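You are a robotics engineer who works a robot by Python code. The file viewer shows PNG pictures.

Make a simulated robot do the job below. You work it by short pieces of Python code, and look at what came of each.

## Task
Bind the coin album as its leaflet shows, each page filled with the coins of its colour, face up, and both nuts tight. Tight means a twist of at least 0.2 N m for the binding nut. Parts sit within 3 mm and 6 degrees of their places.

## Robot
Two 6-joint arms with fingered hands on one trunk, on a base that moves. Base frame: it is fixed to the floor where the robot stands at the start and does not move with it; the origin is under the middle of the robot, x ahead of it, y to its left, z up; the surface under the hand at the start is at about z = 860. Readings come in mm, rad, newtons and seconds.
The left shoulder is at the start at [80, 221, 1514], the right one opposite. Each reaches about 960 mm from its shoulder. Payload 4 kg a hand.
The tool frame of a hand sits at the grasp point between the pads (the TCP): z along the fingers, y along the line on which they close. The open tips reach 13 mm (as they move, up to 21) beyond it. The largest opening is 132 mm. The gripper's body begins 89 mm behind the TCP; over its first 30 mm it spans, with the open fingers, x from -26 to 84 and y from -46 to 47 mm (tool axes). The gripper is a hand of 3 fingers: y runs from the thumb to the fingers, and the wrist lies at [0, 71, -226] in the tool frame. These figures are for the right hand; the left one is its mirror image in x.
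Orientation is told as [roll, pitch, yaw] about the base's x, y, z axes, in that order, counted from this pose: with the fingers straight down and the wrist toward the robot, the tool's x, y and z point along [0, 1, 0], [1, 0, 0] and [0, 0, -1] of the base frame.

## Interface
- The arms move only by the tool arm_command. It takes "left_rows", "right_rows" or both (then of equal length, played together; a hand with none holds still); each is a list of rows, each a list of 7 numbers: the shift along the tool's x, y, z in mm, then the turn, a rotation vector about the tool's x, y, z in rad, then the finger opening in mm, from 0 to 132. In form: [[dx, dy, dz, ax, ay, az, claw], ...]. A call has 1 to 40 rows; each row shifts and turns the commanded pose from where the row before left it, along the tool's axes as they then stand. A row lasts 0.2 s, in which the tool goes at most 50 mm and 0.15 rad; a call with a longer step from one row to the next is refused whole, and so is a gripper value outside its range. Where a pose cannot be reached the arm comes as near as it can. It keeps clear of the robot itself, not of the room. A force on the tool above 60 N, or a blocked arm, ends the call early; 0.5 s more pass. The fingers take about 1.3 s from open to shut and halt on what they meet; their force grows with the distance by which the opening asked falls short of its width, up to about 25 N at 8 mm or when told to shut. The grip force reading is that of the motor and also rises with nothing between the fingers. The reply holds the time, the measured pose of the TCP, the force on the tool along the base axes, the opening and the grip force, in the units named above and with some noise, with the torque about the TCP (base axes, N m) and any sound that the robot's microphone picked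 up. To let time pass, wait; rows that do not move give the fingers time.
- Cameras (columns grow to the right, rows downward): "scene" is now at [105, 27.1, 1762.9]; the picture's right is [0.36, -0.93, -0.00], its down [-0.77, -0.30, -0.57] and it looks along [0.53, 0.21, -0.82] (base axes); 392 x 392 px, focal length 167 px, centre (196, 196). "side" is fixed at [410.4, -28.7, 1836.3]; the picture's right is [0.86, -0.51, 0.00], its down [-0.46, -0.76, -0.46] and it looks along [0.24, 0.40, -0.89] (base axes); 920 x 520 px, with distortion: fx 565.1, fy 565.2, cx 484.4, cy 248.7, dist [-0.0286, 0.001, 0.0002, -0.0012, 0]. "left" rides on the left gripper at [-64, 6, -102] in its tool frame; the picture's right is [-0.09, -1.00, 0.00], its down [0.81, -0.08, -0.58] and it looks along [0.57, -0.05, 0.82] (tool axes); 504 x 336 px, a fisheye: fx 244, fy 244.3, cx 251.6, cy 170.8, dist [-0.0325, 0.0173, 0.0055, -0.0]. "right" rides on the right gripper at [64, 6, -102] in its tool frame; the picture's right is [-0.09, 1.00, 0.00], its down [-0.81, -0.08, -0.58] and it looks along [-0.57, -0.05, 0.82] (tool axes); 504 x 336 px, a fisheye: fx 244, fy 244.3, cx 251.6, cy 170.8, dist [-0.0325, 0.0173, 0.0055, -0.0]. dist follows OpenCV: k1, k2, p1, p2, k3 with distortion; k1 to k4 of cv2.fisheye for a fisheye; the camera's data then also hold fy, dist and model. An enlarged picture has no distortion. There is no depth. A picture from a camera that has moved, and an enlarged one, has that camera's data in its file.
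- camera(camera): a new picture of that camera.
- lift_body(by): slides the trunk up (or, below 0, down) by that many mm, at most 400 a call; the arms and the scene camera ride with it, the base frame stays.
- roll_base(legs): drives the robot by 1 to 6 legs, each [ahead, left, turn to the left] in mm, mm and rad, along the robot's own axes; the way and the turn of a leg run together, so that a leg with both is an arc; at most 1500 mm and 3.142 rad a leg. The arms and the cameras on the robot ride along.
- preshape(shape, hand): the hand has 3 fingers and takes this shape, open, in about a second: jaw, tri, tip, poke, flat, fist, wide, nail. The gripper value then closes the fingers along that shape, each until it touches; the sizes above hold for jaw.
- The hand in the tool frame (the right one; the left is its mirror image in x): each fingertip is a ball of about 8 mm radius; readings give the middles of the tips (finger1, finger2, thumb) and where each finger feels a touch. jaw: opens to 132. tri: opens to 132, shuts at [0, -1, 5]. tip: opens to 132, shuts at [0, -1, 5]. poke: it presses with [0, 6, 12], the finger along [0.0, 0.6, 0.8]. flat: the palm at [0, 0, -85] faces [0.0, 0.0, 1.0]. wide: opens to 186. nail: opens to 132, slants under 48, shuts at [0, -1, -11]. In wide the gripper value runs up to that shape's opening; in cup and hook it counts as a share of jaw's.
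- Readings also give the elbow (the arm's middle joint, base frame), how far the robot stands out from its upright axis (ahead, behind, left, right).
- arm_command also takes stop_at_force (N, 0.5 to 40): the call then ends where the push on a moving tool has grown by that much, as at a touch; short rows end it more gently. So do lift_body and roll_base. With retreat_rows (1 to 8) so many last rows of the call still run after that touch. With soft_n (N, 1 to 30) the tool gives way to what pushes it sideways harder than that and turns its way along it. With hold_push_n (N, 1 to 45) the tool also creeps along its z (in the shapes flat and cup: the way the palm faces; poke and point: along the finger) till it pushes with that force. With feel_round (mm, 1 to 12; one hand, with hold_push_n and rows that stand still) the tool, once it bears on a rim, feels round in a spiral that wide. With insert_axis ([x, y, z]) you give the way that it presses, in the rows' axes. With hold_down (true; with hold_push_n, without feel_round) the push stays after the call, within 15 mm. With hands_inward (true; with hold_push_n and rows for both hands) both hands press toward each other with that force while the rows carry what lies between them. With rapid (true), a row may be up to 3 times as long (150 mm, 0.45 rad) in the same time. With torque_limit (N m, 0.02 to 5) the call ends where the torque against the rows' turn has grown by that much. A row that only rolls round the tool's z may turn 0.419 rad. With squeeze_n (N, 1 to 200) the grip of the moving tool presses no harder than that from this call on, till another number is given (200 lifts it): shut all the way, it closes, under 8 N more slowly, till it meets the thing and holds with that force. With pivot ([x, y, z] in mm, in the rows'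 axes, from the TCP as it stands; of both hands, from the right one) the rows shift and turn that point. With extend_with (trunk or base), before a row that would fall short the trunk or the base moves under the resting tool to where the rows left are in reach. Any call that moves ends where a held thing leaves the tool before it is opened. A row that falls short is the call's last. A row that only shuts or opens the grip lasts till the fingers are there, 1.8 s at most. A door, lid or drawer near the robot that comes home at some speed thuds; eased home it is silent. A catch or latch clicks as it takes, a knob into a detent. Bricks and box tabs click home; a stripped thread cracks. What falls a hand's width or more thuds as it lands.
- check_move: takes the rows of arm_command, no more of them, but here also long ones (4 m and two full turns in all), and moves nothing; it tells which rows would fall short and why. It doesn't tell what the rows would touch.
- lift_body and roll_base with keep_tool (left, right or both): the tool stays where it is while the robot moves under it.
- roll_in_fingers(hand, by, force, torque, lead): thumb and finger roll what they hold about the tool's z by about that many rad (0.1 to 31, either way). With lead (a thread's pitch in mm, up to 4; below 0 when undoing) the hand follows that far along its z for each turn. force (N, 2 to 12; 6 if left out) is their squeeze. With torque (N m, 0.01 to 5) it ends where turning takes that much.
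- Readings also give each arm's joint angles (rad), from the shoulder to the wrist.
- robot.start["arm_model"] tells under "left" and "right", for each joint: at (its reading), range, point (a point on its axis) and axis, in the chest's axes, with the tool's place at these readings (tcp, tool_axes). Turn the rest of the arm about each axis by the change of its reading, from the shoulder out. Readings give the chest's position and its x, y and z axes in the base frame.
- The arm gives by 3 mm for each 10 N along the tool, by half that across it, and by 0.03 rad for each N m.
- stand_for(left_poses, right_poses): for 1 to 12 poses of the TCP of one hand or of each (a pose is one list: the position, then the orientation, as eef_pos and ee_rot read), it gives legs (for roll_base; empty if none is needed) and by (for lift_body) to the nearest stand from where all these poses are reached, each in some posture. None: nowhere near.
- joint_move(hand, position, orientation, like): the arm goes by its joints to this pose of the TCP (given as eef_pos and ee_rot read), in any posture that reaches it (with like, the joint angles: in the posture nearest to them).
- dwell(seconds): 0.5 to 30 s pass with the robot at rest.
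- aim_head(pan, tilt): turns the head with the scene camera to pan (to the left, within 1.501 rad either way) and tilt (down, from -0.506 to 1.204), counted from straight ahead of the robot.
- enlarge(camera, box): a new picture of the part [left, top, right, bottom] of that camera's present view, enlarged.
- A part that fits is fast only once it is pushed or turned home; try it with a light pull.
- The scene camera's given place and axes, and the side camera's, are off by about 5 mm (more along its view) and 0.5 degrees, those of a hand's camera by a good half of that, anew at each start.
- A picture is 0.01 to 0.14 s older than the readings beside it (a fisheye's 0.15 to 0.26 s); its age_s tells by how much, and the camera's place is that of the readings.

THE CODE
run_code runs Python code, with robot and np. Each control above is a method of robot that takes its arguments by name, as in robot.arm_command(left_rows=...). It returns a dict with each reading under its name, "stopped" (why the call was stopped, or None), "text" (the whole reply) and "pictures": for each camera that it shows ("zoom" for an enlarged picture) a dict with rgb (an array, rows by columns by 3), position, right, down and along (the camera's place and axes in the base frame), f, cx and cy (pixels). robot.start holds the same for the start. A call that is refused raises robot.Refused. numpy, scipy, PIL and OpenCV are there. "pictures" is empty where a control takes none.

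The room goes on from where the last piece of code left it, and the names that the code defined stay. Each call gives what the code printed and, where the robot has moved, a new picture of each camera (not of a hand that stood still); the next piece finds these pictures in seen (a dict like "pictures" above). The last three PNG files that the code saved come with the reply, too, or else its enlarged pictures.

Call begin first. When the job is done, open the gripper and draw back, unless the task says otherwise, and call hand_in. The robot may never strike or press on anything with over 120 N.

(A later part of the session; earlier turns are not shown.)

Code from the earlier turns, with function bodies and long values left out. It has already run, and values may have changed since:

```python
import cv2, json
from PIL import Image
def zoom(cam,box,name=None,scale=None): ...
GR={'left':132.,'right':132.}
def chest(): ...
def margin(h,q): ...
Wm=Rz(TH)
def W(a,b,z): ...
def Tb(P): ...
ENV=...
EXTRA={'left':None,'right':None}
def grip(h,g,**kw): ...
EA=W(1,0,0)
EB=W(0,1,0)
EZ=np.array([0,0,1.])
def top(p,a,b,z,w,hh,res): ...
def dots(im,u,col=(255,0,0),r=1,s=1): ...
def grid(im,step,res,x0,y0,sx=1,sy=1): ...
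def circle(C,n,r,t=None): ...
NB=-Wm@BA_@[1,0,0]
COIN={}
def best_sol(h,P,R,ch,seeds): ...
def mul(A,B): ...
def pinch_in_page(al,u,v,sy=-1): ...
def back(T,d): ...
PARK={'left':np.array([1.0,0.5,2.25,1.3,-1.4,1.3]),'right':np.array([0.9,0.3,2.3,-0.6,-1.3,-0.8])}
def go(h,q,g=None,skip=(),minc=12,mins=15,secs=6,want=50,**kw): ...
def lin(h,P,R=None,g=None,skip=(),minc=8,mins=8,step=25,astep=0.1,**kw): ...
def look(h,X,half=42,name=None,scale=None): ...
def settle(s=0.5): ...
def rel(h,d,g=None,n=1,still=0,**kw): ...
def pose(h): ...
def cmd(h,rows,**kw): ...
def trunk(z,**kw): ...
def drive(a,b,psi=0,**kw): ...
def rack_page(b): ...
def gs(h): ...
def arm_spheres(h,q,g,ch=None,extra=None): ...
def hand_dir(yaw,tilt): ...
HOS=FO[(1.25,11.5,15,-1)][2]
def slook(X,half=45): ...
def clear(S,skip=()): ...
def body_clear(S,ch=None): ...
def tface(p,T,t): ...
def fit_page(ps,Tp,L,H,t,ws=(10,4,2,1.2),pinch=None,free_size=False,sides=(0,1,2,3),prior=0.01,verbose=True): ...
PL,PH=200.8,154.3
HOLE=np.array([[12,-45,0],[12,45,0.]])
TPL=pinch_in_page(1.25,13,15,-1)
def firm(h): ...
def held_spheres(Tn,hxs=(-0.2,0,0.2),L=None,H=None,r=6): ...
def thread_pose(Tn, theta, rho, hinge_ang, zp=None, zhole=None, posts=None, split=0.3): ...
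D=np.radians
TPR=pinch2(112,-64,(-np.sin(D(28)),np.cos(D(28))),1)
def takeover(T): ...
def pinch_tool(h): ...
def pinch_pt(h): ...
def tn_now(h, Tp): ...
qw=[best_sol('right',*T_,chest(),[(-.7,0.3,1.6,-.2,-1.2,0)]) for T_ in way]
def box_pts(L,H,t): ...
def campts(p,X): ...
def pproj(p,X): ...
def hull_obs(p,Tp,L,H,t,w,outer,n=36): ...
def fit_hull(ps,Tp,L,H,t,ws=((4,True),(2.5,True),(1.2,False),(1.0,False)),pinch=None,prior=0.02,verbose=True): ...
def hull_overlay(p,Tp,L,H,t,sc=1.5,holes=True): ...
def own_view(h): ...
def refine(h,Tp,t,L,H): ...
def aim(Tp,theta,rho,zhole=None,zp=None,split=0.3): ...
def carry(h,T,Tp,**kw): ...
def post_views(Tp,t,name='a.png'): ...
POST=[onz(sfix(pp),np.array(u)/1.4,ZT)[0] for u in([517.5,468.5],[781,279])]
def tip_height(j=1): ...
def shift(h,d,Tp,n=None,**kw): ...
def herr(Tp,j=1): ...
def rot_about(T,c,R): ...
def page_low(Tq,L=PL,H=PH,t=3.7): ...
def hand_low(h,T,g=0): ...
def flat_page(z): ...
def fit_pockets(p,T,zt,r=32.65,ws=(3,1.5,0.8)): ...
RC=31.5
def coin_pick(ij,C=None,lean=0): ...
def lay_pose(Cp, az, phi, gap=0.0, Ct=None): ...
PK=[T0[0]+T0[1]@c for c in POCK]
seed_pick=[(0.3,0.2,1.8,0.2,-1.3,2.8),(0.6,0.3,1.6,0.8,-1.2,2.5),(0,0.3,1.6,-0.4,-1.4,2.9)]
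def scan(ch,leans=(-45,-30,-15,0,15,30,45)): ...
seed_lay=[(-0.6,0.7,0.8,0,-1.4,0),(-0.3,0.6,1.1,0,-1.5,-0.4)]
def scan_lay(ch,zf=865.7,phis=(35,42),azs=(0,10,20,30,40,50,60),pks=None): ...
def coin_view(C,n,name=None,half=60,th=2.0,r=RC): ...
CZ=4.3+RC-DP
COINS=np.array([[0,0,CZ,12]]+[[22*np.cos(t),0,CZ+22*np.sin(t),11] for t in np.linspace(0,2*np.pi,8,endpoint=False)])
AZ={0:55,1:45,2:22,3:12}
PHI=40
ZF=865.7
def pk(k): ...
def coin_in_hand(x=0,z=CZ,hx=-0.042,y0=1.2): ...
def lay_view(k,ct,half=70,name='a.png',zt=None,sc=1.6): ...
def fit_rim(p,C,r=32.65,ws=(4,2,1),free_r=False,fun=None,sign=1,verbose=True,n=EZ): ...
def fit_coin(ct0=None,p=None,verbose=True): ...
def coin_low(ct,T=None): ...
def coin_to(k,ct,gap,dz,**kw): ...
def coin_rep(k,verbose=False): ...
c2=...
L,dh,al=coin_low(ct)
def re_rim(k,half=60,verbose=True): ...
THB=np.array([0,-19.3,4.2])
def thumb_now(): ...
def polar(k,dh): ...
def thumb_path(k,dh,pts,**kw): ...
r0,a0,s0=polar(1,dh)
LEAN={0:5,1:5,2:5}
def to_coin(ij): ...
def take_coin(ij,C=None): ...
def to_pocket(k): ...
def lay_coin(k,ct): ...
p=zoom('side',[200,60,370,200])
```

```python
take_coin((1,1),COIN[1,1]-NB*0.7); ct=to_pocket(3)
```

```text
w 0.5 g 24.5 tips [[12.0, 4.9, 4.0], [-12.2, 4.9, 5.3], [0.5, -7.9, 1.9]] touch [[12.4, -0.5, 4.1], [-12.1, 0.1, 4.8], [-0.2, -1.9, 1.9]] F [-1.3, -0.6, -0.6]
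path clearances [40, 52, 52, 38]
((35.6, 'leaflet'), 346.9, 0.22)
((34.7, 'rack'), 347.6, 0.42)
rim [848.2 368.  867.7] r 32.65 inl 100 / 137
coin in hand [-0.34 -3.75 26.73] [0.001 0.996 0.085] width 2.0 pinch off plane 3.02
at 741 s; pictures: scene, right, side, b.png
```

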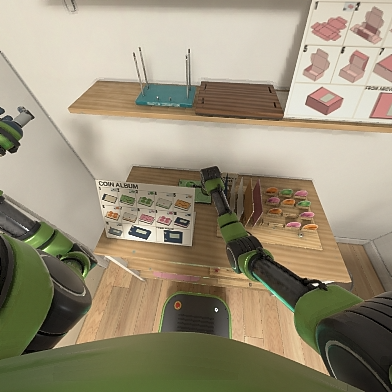

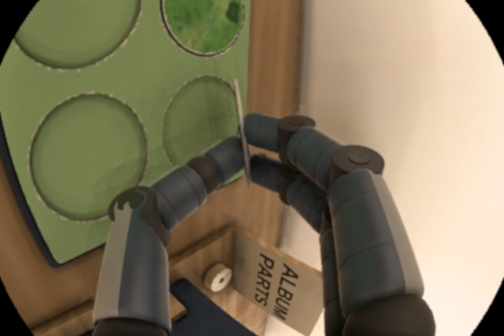

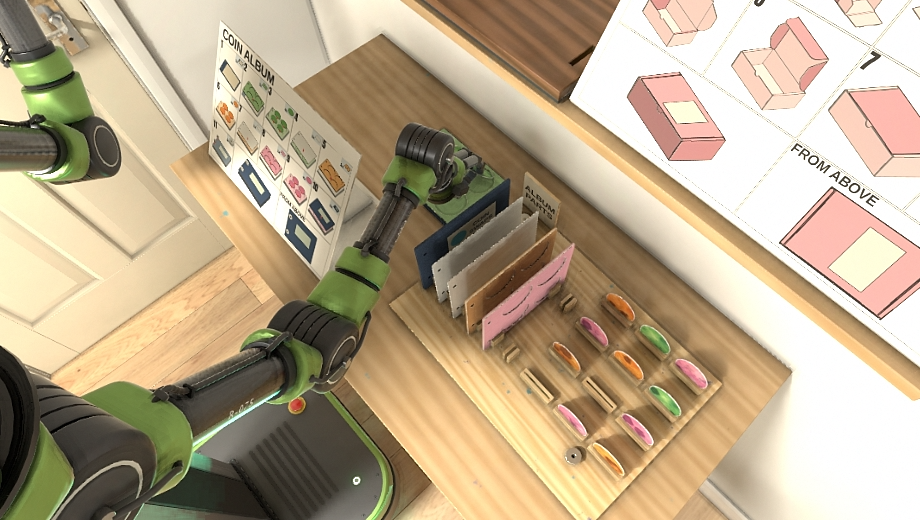

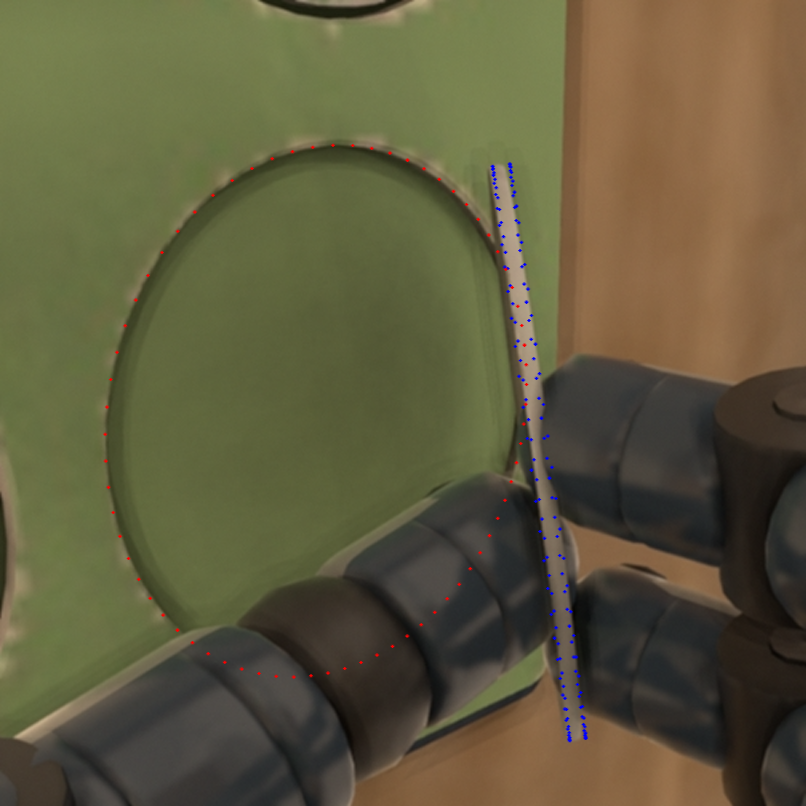

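```python
lay_coin(3,ct)
```

```text
rim [848.5 369.3 867.7] r 32.65 inl 93 / 129
gap 4.6 side -0.2 dz 1.8 tilt 44.9 ct [-0.2 -3.7 26.4] [-0.002  0.996  0.084] F [-0.1, 0.4, 1.7]
thumb 57.11861036773048 35.685502984704854 -0.3210683138432735
at 756 s; pictures: scene, right, side, a.png, b.png
```

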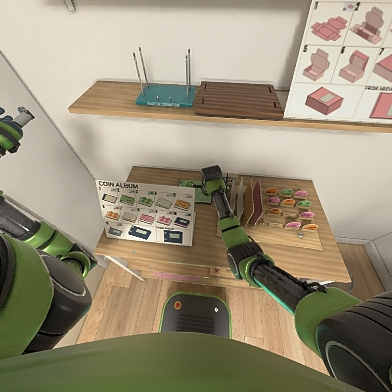

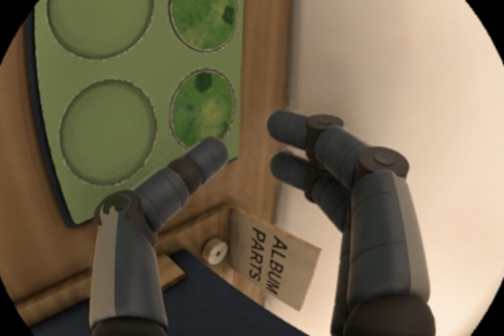

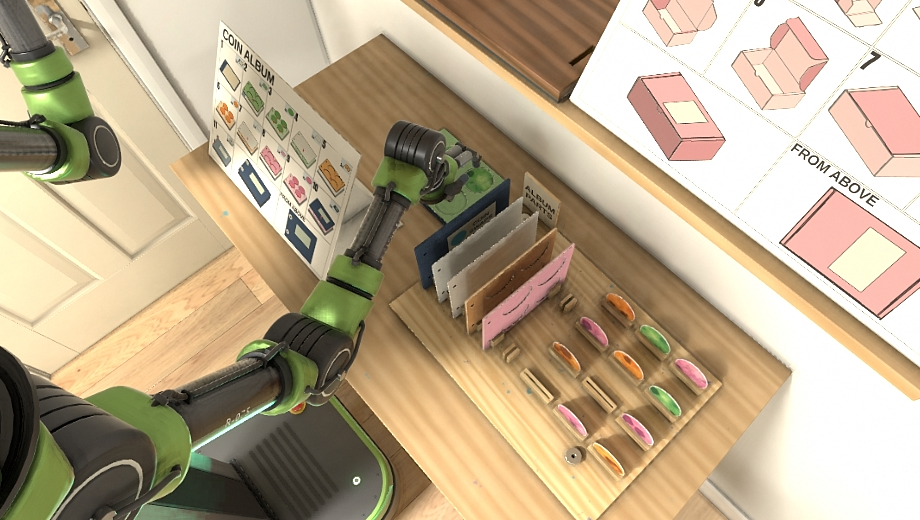

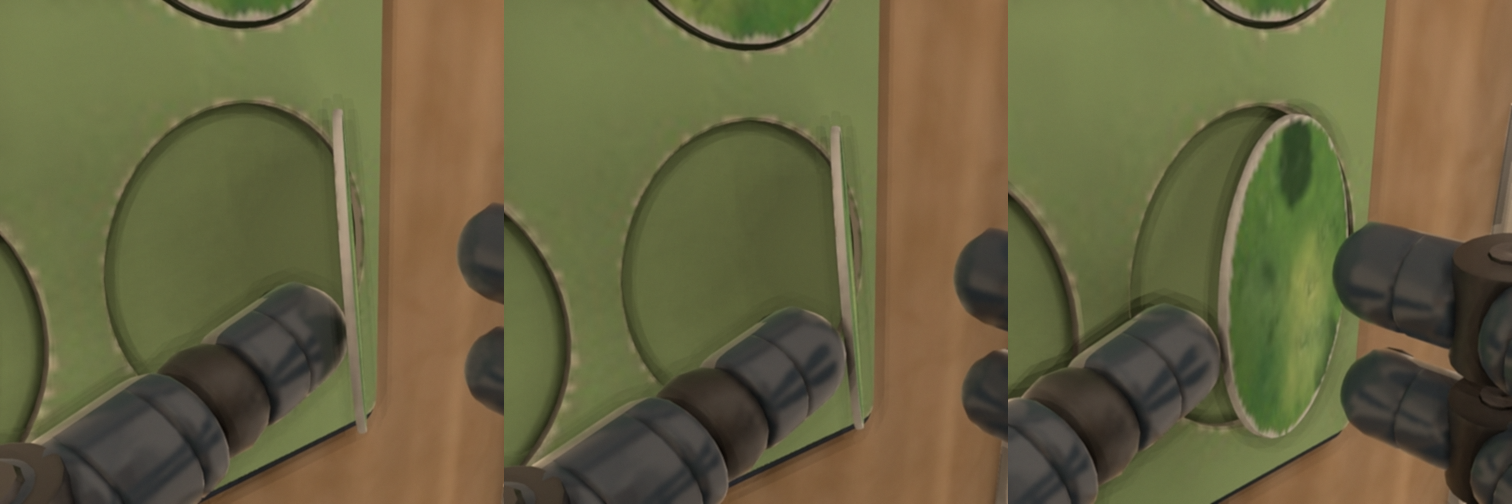

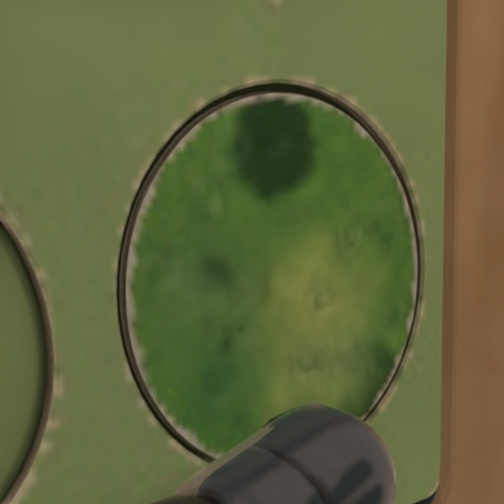

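```python
C=to_coin((2,2))
```

```text
path clearances [26, 51, 49, 56]
((21.4, 'leaflet'), 350.0, 0.34)
((70.8, 'shelf'), 405.9, 0.34)
coin in hand [ 0.43  1.33 52.49] [-0.021  0.999  0.029] width 1.7 pinch off plane -1.51
coin seen - model [-1.8  0.5  1.6]
at 765 s; pictures: scene, right, side, a.png
```

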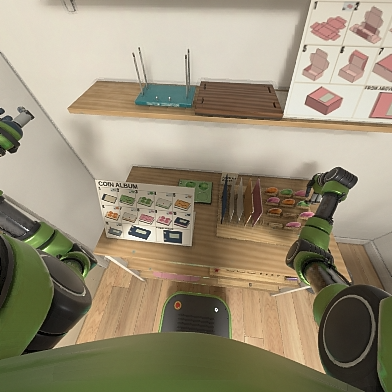

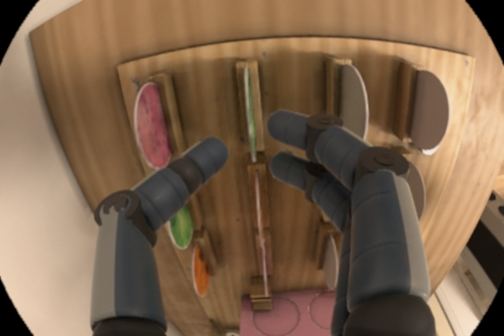

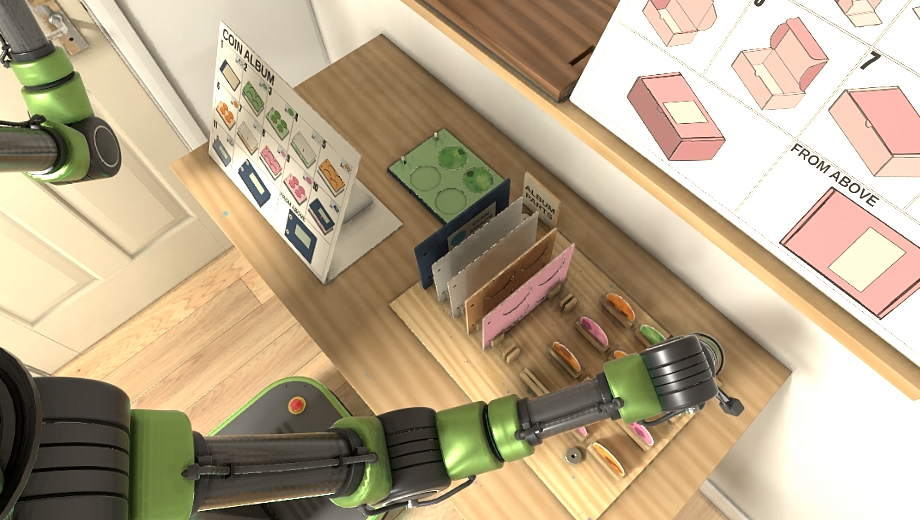

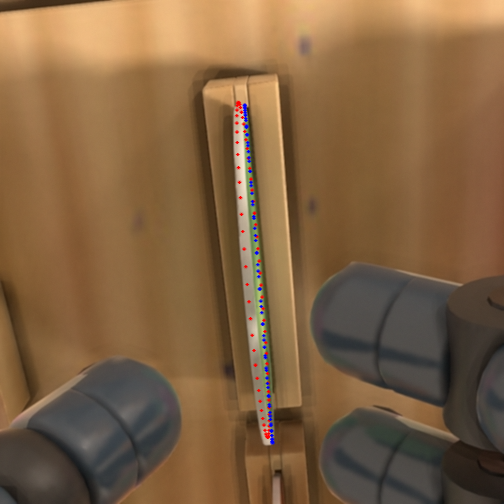

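```python
X=COIN[2,2].copy(); X[2]=900.7; take_coin((2,2),X); ct=to_pocket(0)
```

```text
w 0.0 g 24.9 tips [[11.7, 6.5, 5.2], [-12.0, 6.1, 5.6], [-0.4, -5.9, 2.2]] touch [[11.9, 0.7, 5.0], [-12.7, 1.2, 5.7], [-0.3, 0.0, 2.6]] F [0.0, -0.1, 0.7]
path clearances [39, 46, 34, 54, 35]
((30.2, 'leaflet'), 349.6, 0.3)
((16.8, 'posts'), 350.1, 0.33)
rim [772.8 446.9 867.7] r 32.65 inl 100 / 139
coin in hand [-2.3  -1.77 24.68] [0.025 0.996 0.083] width 2.1 pinch off plane 1.32
at 783 s; pictures: scene, right, side, b.png
```

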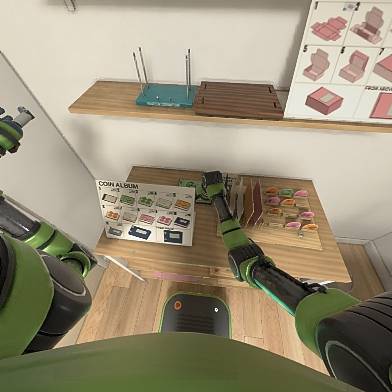

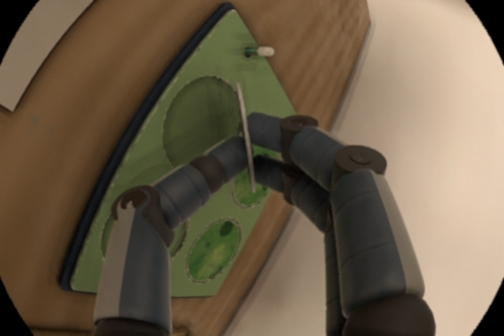

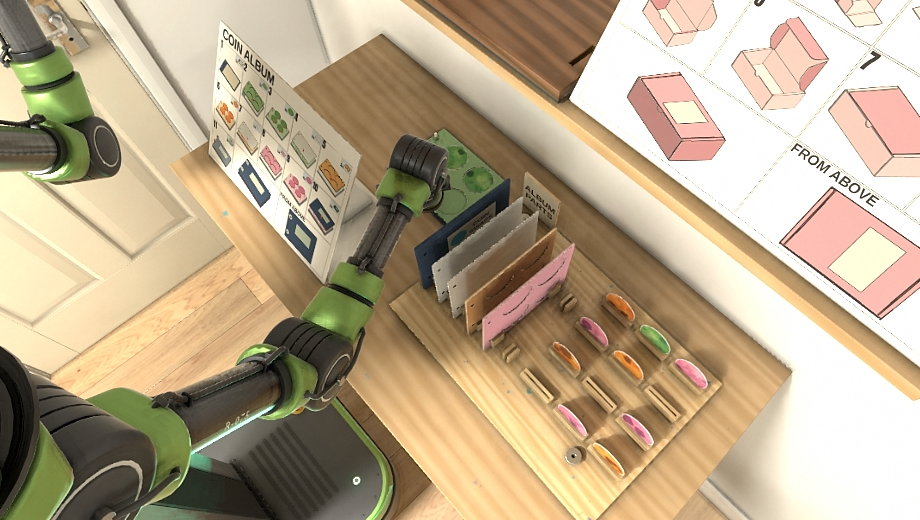

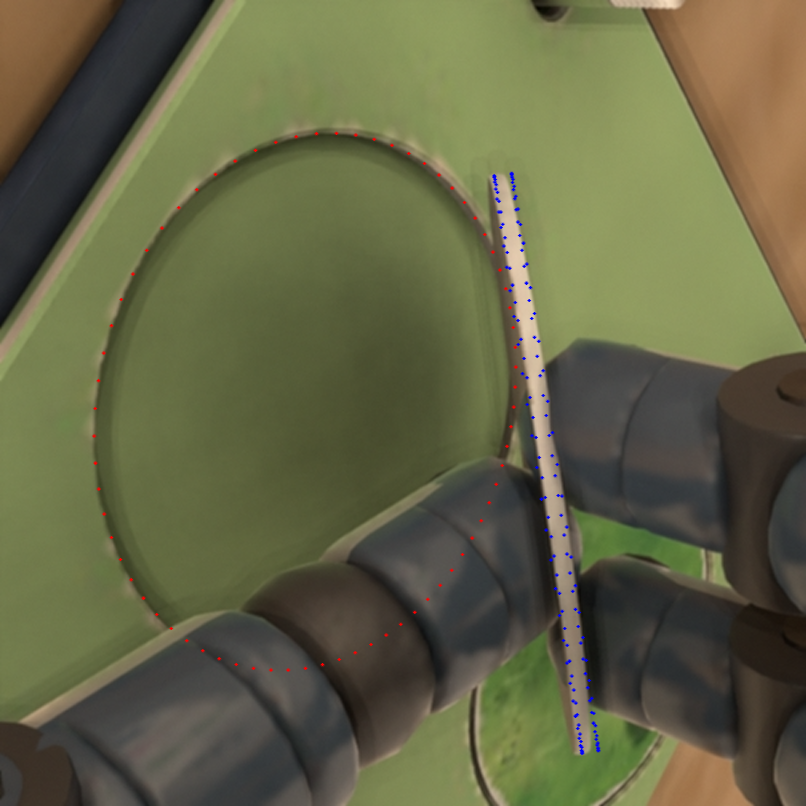

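```python
ct=(ct[0],np.array([0.005,0.9965,0.083])); lay_coin(0,ct)
```

```text
rim [772.1 446.4 867.7] r 32.65 inl 93 / 137
gap 4.2 side 0.1 dz 1.1 tilt 44.1 ct [-2.  -2.  24.4] [0.013 0.997 0.079] F [-0.8, -1.2, 2.0]
thumb 54.53415731673118 31.706249377648625 2.1350133019380717
at 798 s; pictures: scene, right, side, a.png, b.png
```

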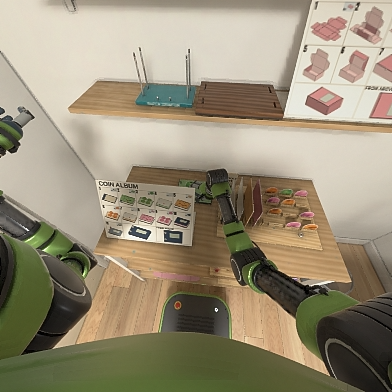

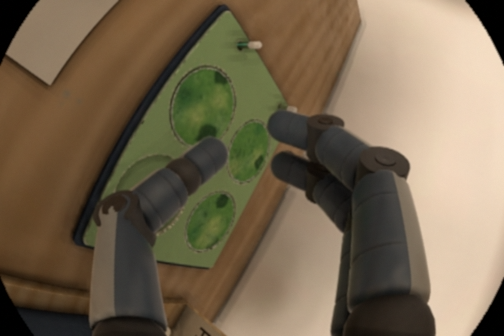

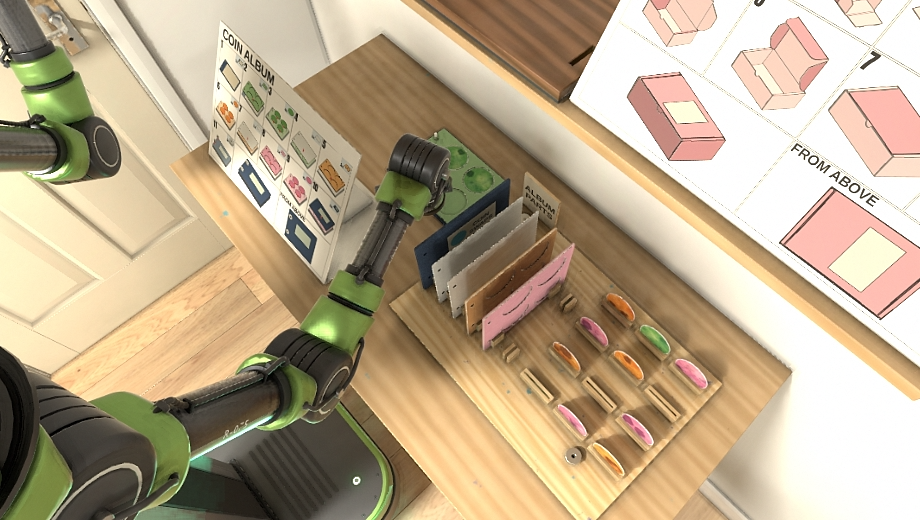

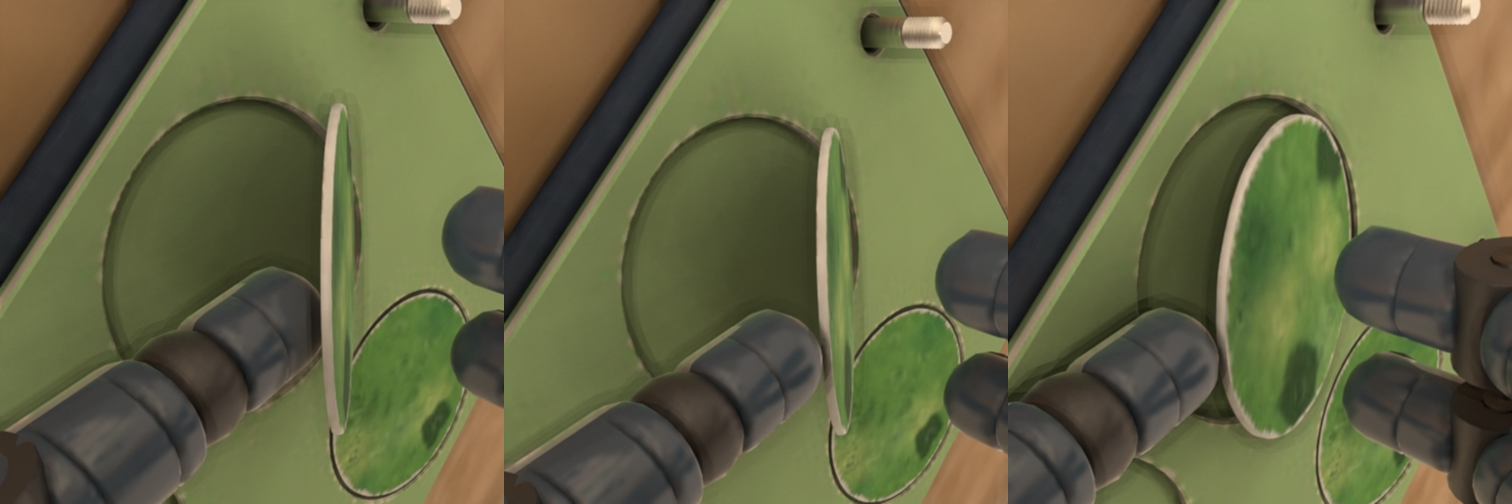

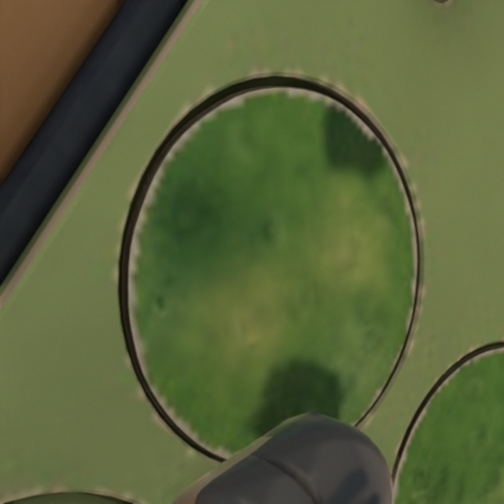

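```python
def final_pose(k,az,phi,r=76.5,a=9.5):
    R=hand_dir(az,phi); dh=R[:,2]*[1,1,0]; dh/=np.linalg.norm(dh); B=pk(k)+dh*31.4-dh*r*np.cos(D(a))+EZ*r*np.sin(D(a)); return (B-R@THB,R)
for k,azs in((2,(14,17,20,23,26)),(0,(50,55,60)),(3,(12,)),(1,(45,))):
  for phi in(40,44):
    o=[]
    for az in azs:
        T=final_pose(k,az,phi); cs=[]
        for dz in(0,25,50):
            q=best_sol('right',T[0]+[0,0,dz],T[1],chest(),seed_lay); cs.append(clear(arm_spheres('right',q,20),('album','table')))
        o.append((az,min(cs),round(margin('right',q),2)))
    print(k,phi,o)
C=to_coin((3,1))
```

```text
2 40 [(14, (8.1, 'leaflet'), 0.24), (17, (16.2, 'leaflet'), 0.24), (20, (19.7, 'rack'), 0.24), (23, (13.8, 'rack'), 0.24), (26, (6.6, 'rack'), 0.24)]
2 44 [(14, (4.3, 'leaflet'), 0.17), (17, (11.6, 'leaflet'), 0.17), (20, (18.8, 'leaflet'), 0.17), (23, (17.9, 'rack'), 0.17), (26, (11.2, 'rack'), 0.17)]
0 40 [(50, (20.4, 'rack'), 0.28), (55, (17.5, 'rack'), 0.28), (60, (13.8, 'rack'), 0.29)]
0 44 [(50, (17.7, 'leaflet'), 0.22), (55, (24.3, 'rack'), 0.23), (60, (22.1, 'rack'), 0.23)]
3 40 [(12, (23.9, 'rack'), 0.34)]
3 44 [(12, (28.6, 'rack'), 0.28)]
1 40 [(45, (23.7, 'rack'), 0.41)]
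1 44 [(45, (31.1, 'rack'), 0.36)]
path clearances [36, 46, 45, 47, 38]
((33.3, 'leaflet'), 354.9, 0.2)
((53.4, 'shelf'), 399.9, 0.2)
coin in hand [-1.55  2.39 53.67] [-0.015  1.     0.024] width 1.6 pinch off plane -2.4
coin seen - model [-2.2  1.6  2.1]
at 808 s; pictures: scene, right, side, a.png
```

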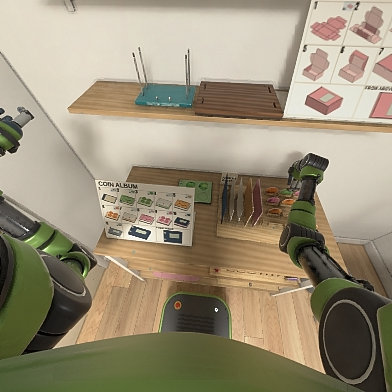

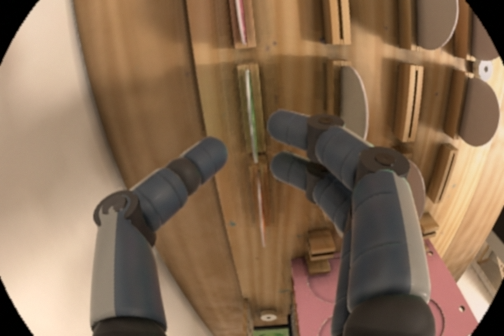

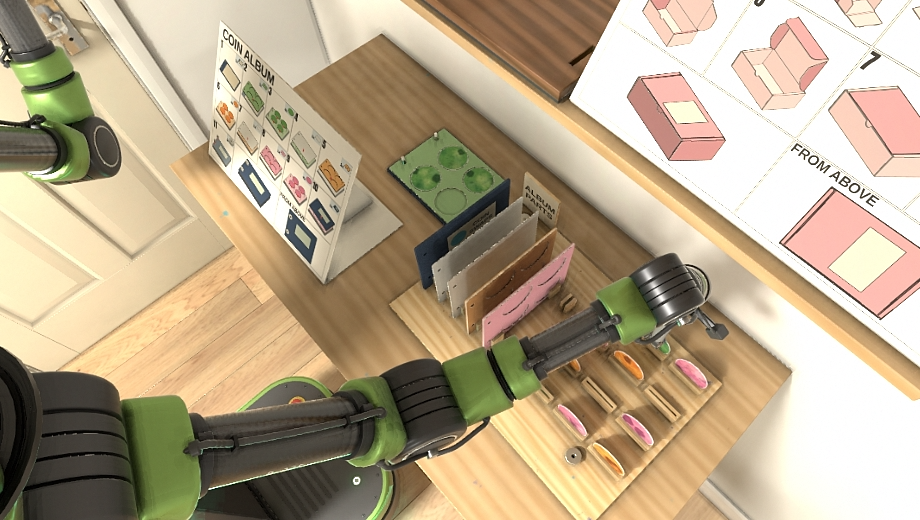

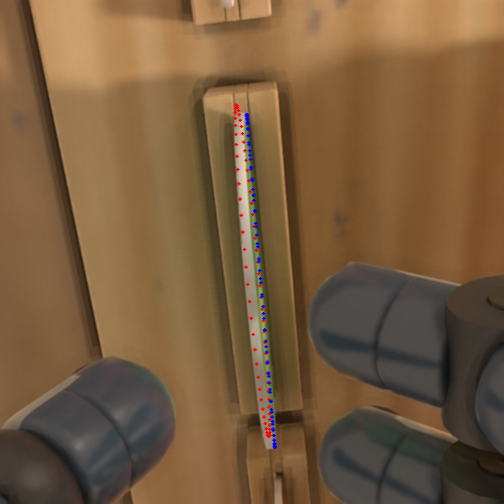

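```python
AZ[2]=20; AZ[0]=52
X=C.copy(); X[2]=900.7; take_coin((3,1),X); ct=to_pocket(2)
```

```text
w 0.0 g 24.9 tips [[12.5, 6.0, 5.0], [-12.3, 6.7, 5.6], [-0.1, -6.0, 2.6]] touch [[12.4, 0.5, 4.6], [-11.4, 1.3, 4.0], [0.8, 0.8, 2.7]] F [-0.8, 0.6, 0.5]
path clearances [28, 52, 42, 50, 23]
((18.0, 'leaflet'), 353.1, 0.19)
((16.3, 'leaflet'), 357.2, 0.29)
rim [772.  368.1 867.7] r 32.65 inl 102 / 139
coin in hand [ 1.55 -1.62 23.46] [0.018 0.997 0.078] width 2.2 pinch off plane 1.28
at 825 s; pictures: scene, right, side, b.png
```

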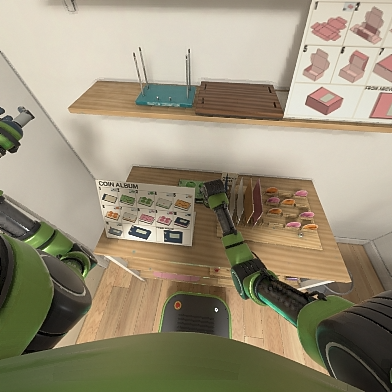

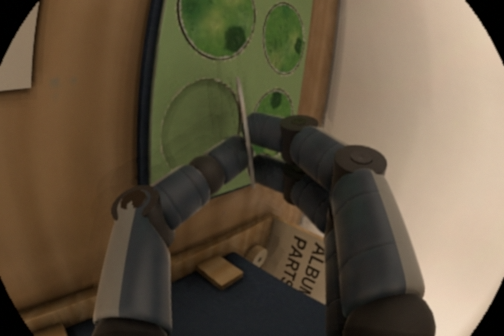

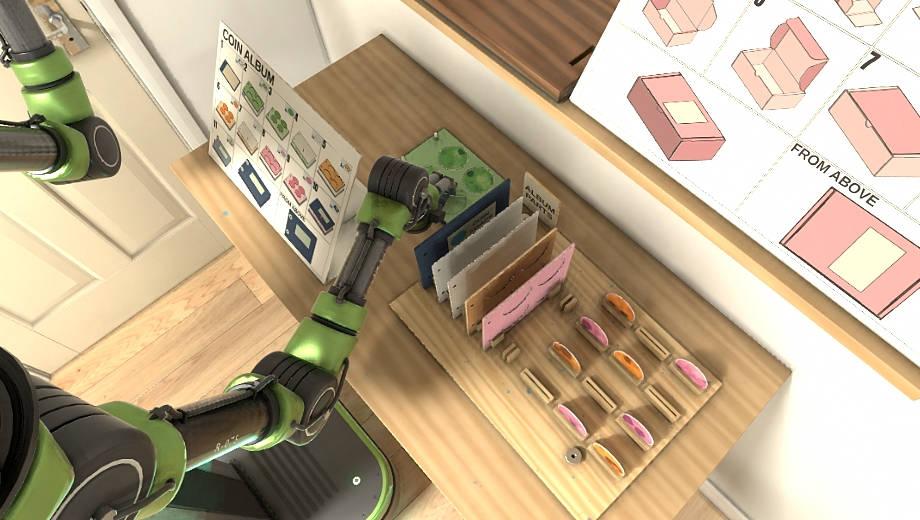

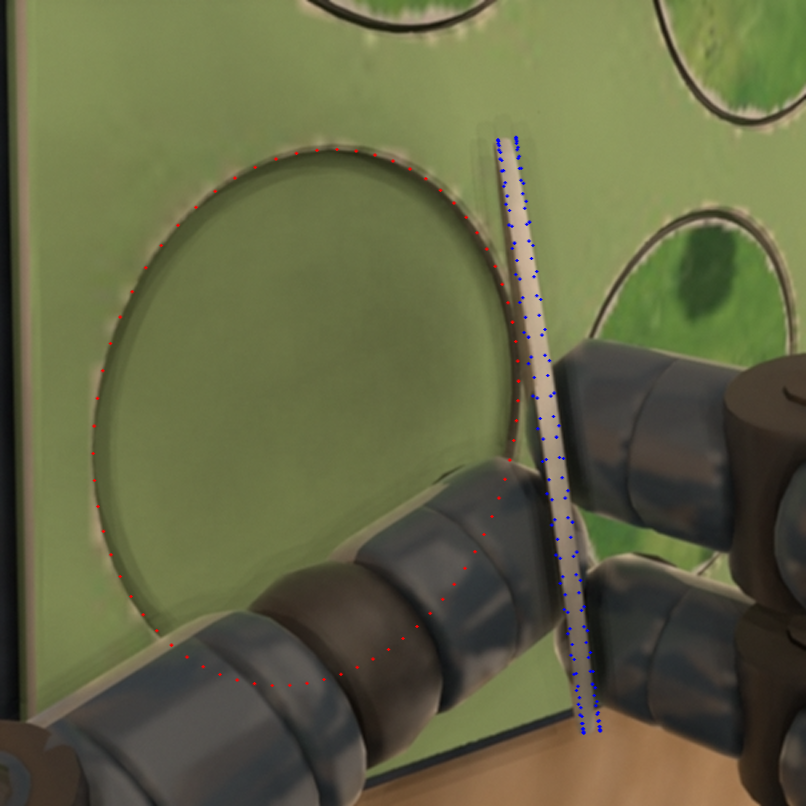

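```python
ct=(ct[0],np.array([0.005,0.997,0.078])); lay_coin(2,ct)
```

```text
rim [771.2 368.2 867.7] r 32.65 inl 97 / 137
gap 3.6 side 0.2 dz 1.3 tilt 43.9 ct [ 1.6 -1.8 23.3] [0.003 0.997 0.072] F [-0.9, -0.3, 1.3]
thumb 53.170083346590296 32.22994088211533 -1.7109787550194504
at 839 s; pictures: scene, right, side, a.png, b.png
```

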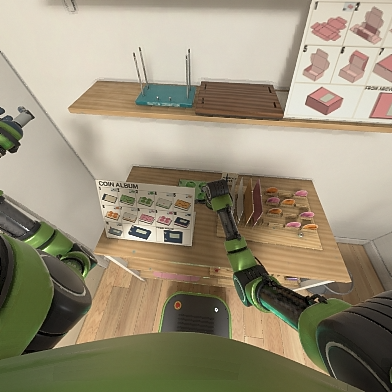

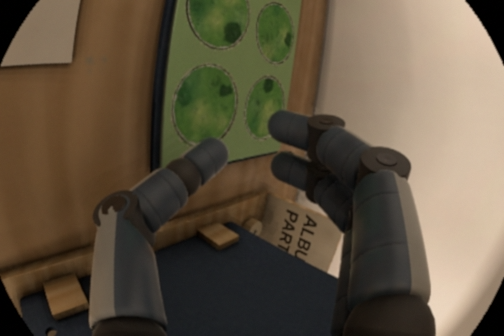

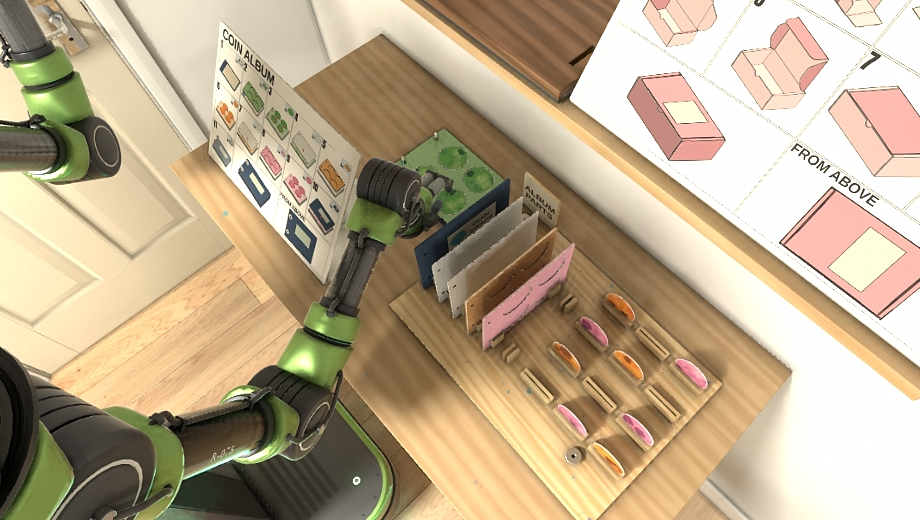

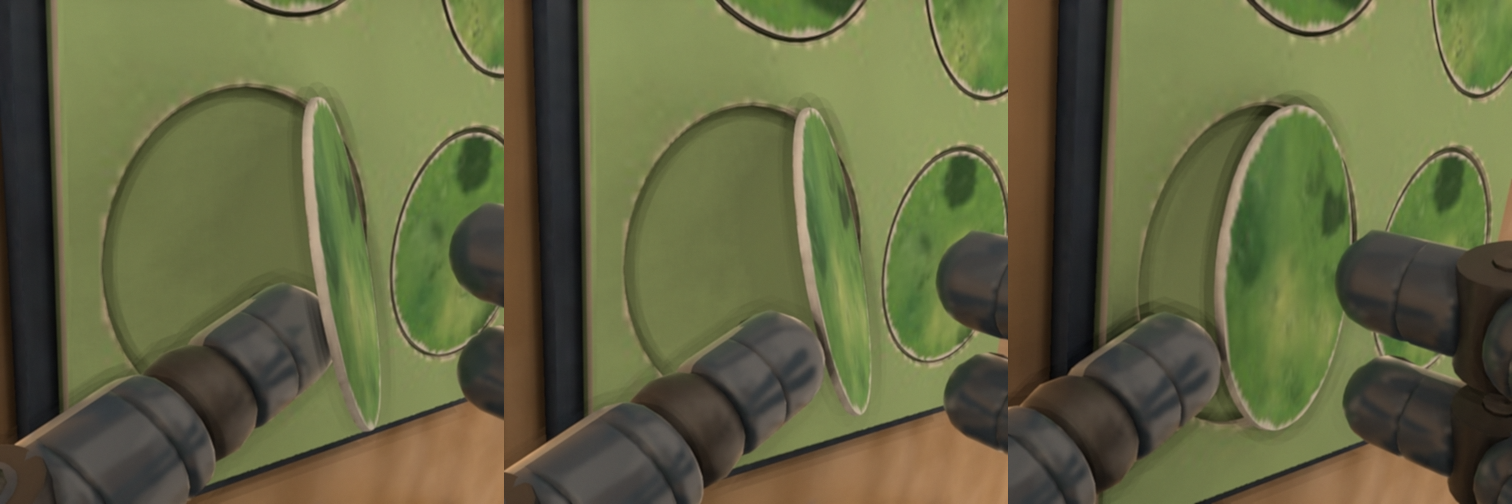

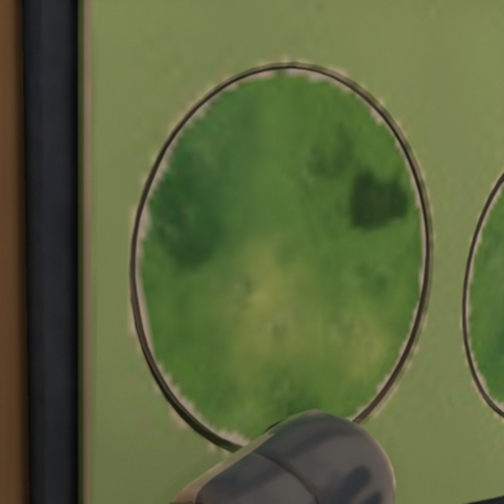

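```python
print(go('right',PARK['right'],30,secs=8))
p=slook(W(812,425,868),50); Image.fromarray(p['rgb']).save('a.png')
print(TPL,TPR,HOS[0]); print(qw)
```

```text
path clearances [19, 40, 63, 53, 87]
((18.7, 'rack'), 359.6, 0.25)
(array([ 8.73 , 16.419,  0.   ]), array([[-0.315,  0.   ,  0.949],
       [-0.949,  0.   , -0.315],
       [-0.   , -1.   ,  0.   ]])) (array([114.113, -67.973,   0.   ]), array([[-0.883,  0.   , -0.469],
       [-0.469,  0.   ,  0.883],
       [ 0.   ,  1.   ,  0.   ]])) (0.495, 0.49583020825874513, 49.5, np.float64(131.94851149285475), array([-0.25 ,  0.241,  1.986,  1.788, -1.442,  1.321]), array([ 0.579, -0.07 ,  1.833,  1.658, -1.366, -1.793]), (array([ 558.876,  223.363, 1211.378]), array([[ 0.634,  0.455, -0.625],
       [-0.771,  0.425, -0.473],
       [ 0.051,  0.783,  0.62 ]])))
[array([-0.543,  0.343,  1.76 , -0.104, -1.258, -0.038]), array([-0.652,  0.392,  1.532, -0.203, -1.095,  0.096]), array([-0.691,  0.324,  1.501, -0.248, -1.006,  0.163]), array([-0.717,  0.274,  1.499, -0.279, -0.963,  0.21 ])]
at 847 s; pictures: scene, right, side, a.png
```

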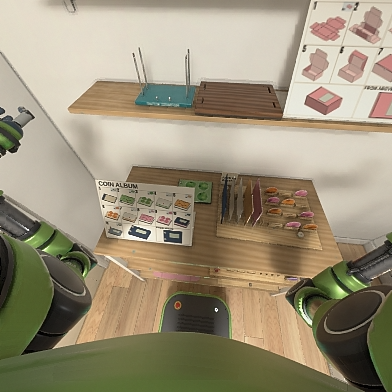

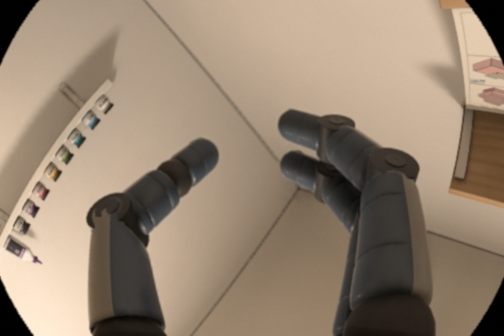

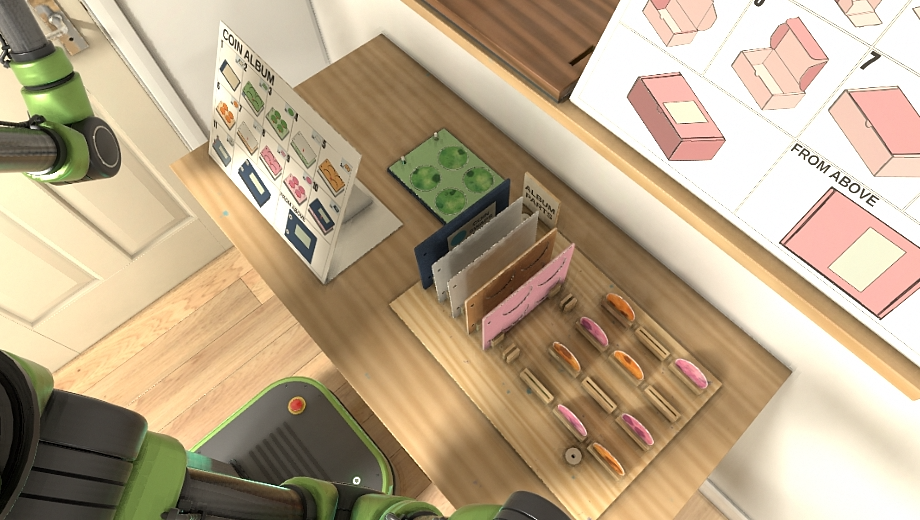

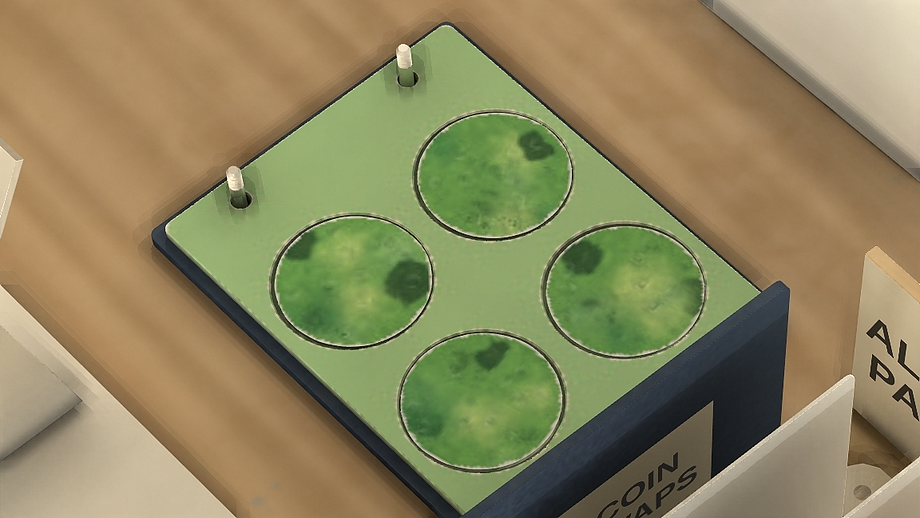

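```python
def fit_tip(p,X,r=2.1):
    # bright flat tip of a post, by its centroid at the tip's height
    im=top(p,*Tb(X),80,80,0.1).astype(float).sum(2); yy,xx=np.mgrid[:80,:80]; best=None
    for dx in range(-18,19):
        for dy in range(-18,19):
            d=np.hypot(xx-40-dx,yy-40-dy); s=im[d<r*10].mean()-im[(d>r*10+2)&(d<r*10+10)].mean()
            if best is None or s>best[0]: best=(s,dx,dy)
    return X-EB*best[1]*0.1-EA*best[2]*0.1
def album_check(zc,t=3.7,L=PL,H=PH,name='a.png'):
    p=slook((POST[0]+POST[1])/2); tips=[fit_tip(p,X) for X in POST]; print('tips',Tb(np.array(tips)).round(1).tolist())
    p=slook(W(812,425,868),56); T,_,_=fit_page([p],flat_page(zc),L,H,t,ws=(3,1.5,1),sides=(0,2,3))
    print('page holes',Tb(T[0]+HOLE@T[1].T).round(1).tolist(),'tilt',(T[1][:,2]@Wm).round(3))
    Image.fromarray(grid(top(p,812,425,zc+t/2,920,760,0.25),20,0.25,425,812,-1,-1)).save(name); return tips,T
tips,T=album_check(865.85)
p=slook(W(812,425,868),56); cs=[]
for k in range(4):
    X=pk(k); X[2]=867.7; cs.append(fit_rim(p,X,r=32.65,ws=(2,1,0.6))[0])
cs=np.array(cs); u=(cs[2]+cs[3]-cs[0]-cs[1]); print('page yaw',np.degrees(np.arctan2(u@EA,-u@EB)),'post yaw',np.degrees(np.arctan2((tips[1]-tips[0])@EB,(tips[1]-tips[0])@EA)))
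```

```text
tips [[766.1, 509.1, 889.4], [856.4, 508.6, 889.4]]
fit n 86 inl 86 med 0.01 L,H 200.8 154.3
page holes [[762.5, 503.3, 875.4], [852.5, 502.7, 875.4]] tilt [ 0.    -0.001  1.   ]
rim [773.9 448.2 867.7] r 32.65 inl 144 / 180
rim [850.3 447.8 867.7] r 32.65 inl 145 / 180
rim [773.1 370.1 867.7] r 32.65 inl 142 / 180
rim [849.6 369.4 867.7] r 32.65 inl 141 / 180
page yaw -0.527295808201071 post yaw -0.33718265012195253
at 847 s; pictures: a.png
```

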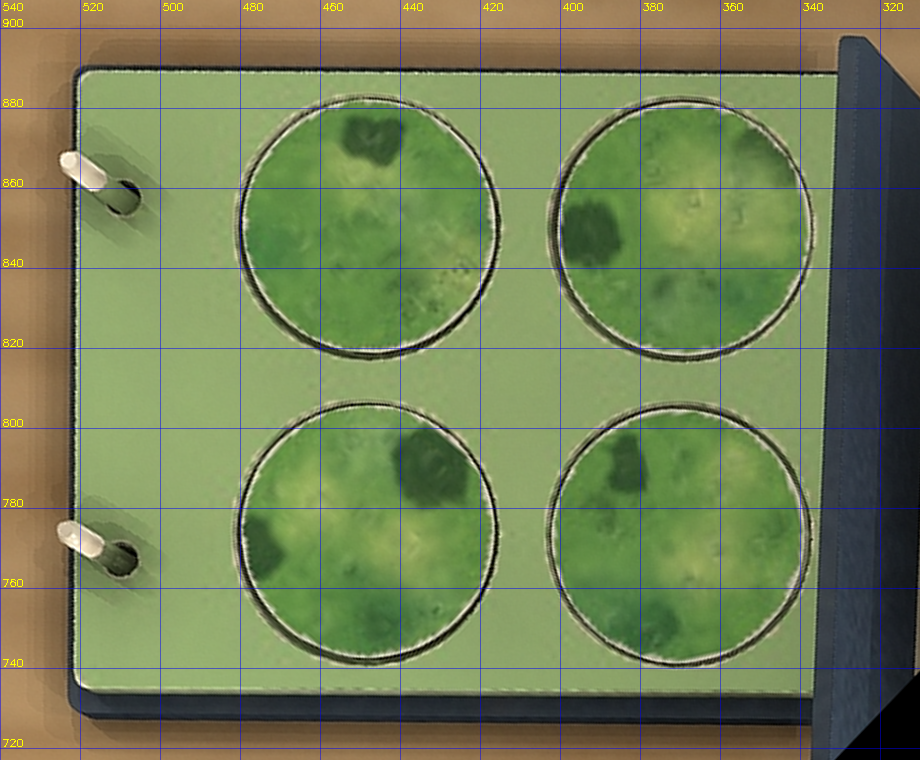

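```python
POST=[x.copy() for x in tips]
ENV['album']=([728,316,850],[897,530,870])
drive(106,210,0); trunk(1320)
TPL=pinch_in_page(1.25,12,15,-1)
Tp=rack_page(178.5); T=mul(Tp,TPL); seedL=[(-1,-.1,2,-.4,-.7,2.1)]
q=best_sol('left',*back(T,55),chest(),seedL); print(q,margin('left',q),clear(arm_spheres('left',q,14)))
print(go('left',q,14,secs=10))
print(lin('left',*back(T,30),14,skip=('rack',))); settle()
def rack_view(Tp,t,name='a.png',L=PL,H=PH):
    p=look('left',Tp[0]+Tp[1]@[10,10,0],75); im=cv2.resize(p['rgb'],None,fx=1.6,fy=1.6,interpolation=cv2.INTER_CUBIC)
    for s in(1,-1): dots(im,pproj(p,Tp[0]+np.array([[0,v,s*t/2] for v in np.arange(-H/2,H/2,3)]+[[u,H/2,s*t/2] for u in np.arange(0,L,6)])@Tp[1].T),s=1.6)
    Image.fromarray(im).save(name); return p
p=rack_view(Tp,1.5)
```

```text
base (array([ 105.638,  211.093, 1408.806]), np.float64(0.00038790916951633725)) [57.1, 227.6, 0.229] None
trunk [  59.5  229.6 1318.2] None
[-0.802 -0.345  2.319 -0.06  -0.649  1.839] 0.2462870769418335 (17.9, 'rack')
path clearances [51, 49, 46, 68, 41, 42, 21]
((17.9, 'rack'), 191.9, 0.19)
((83.1, 'board'), 247.7, 0.28)
at 860 s; pictures: scene, right, left, side, a.png
```

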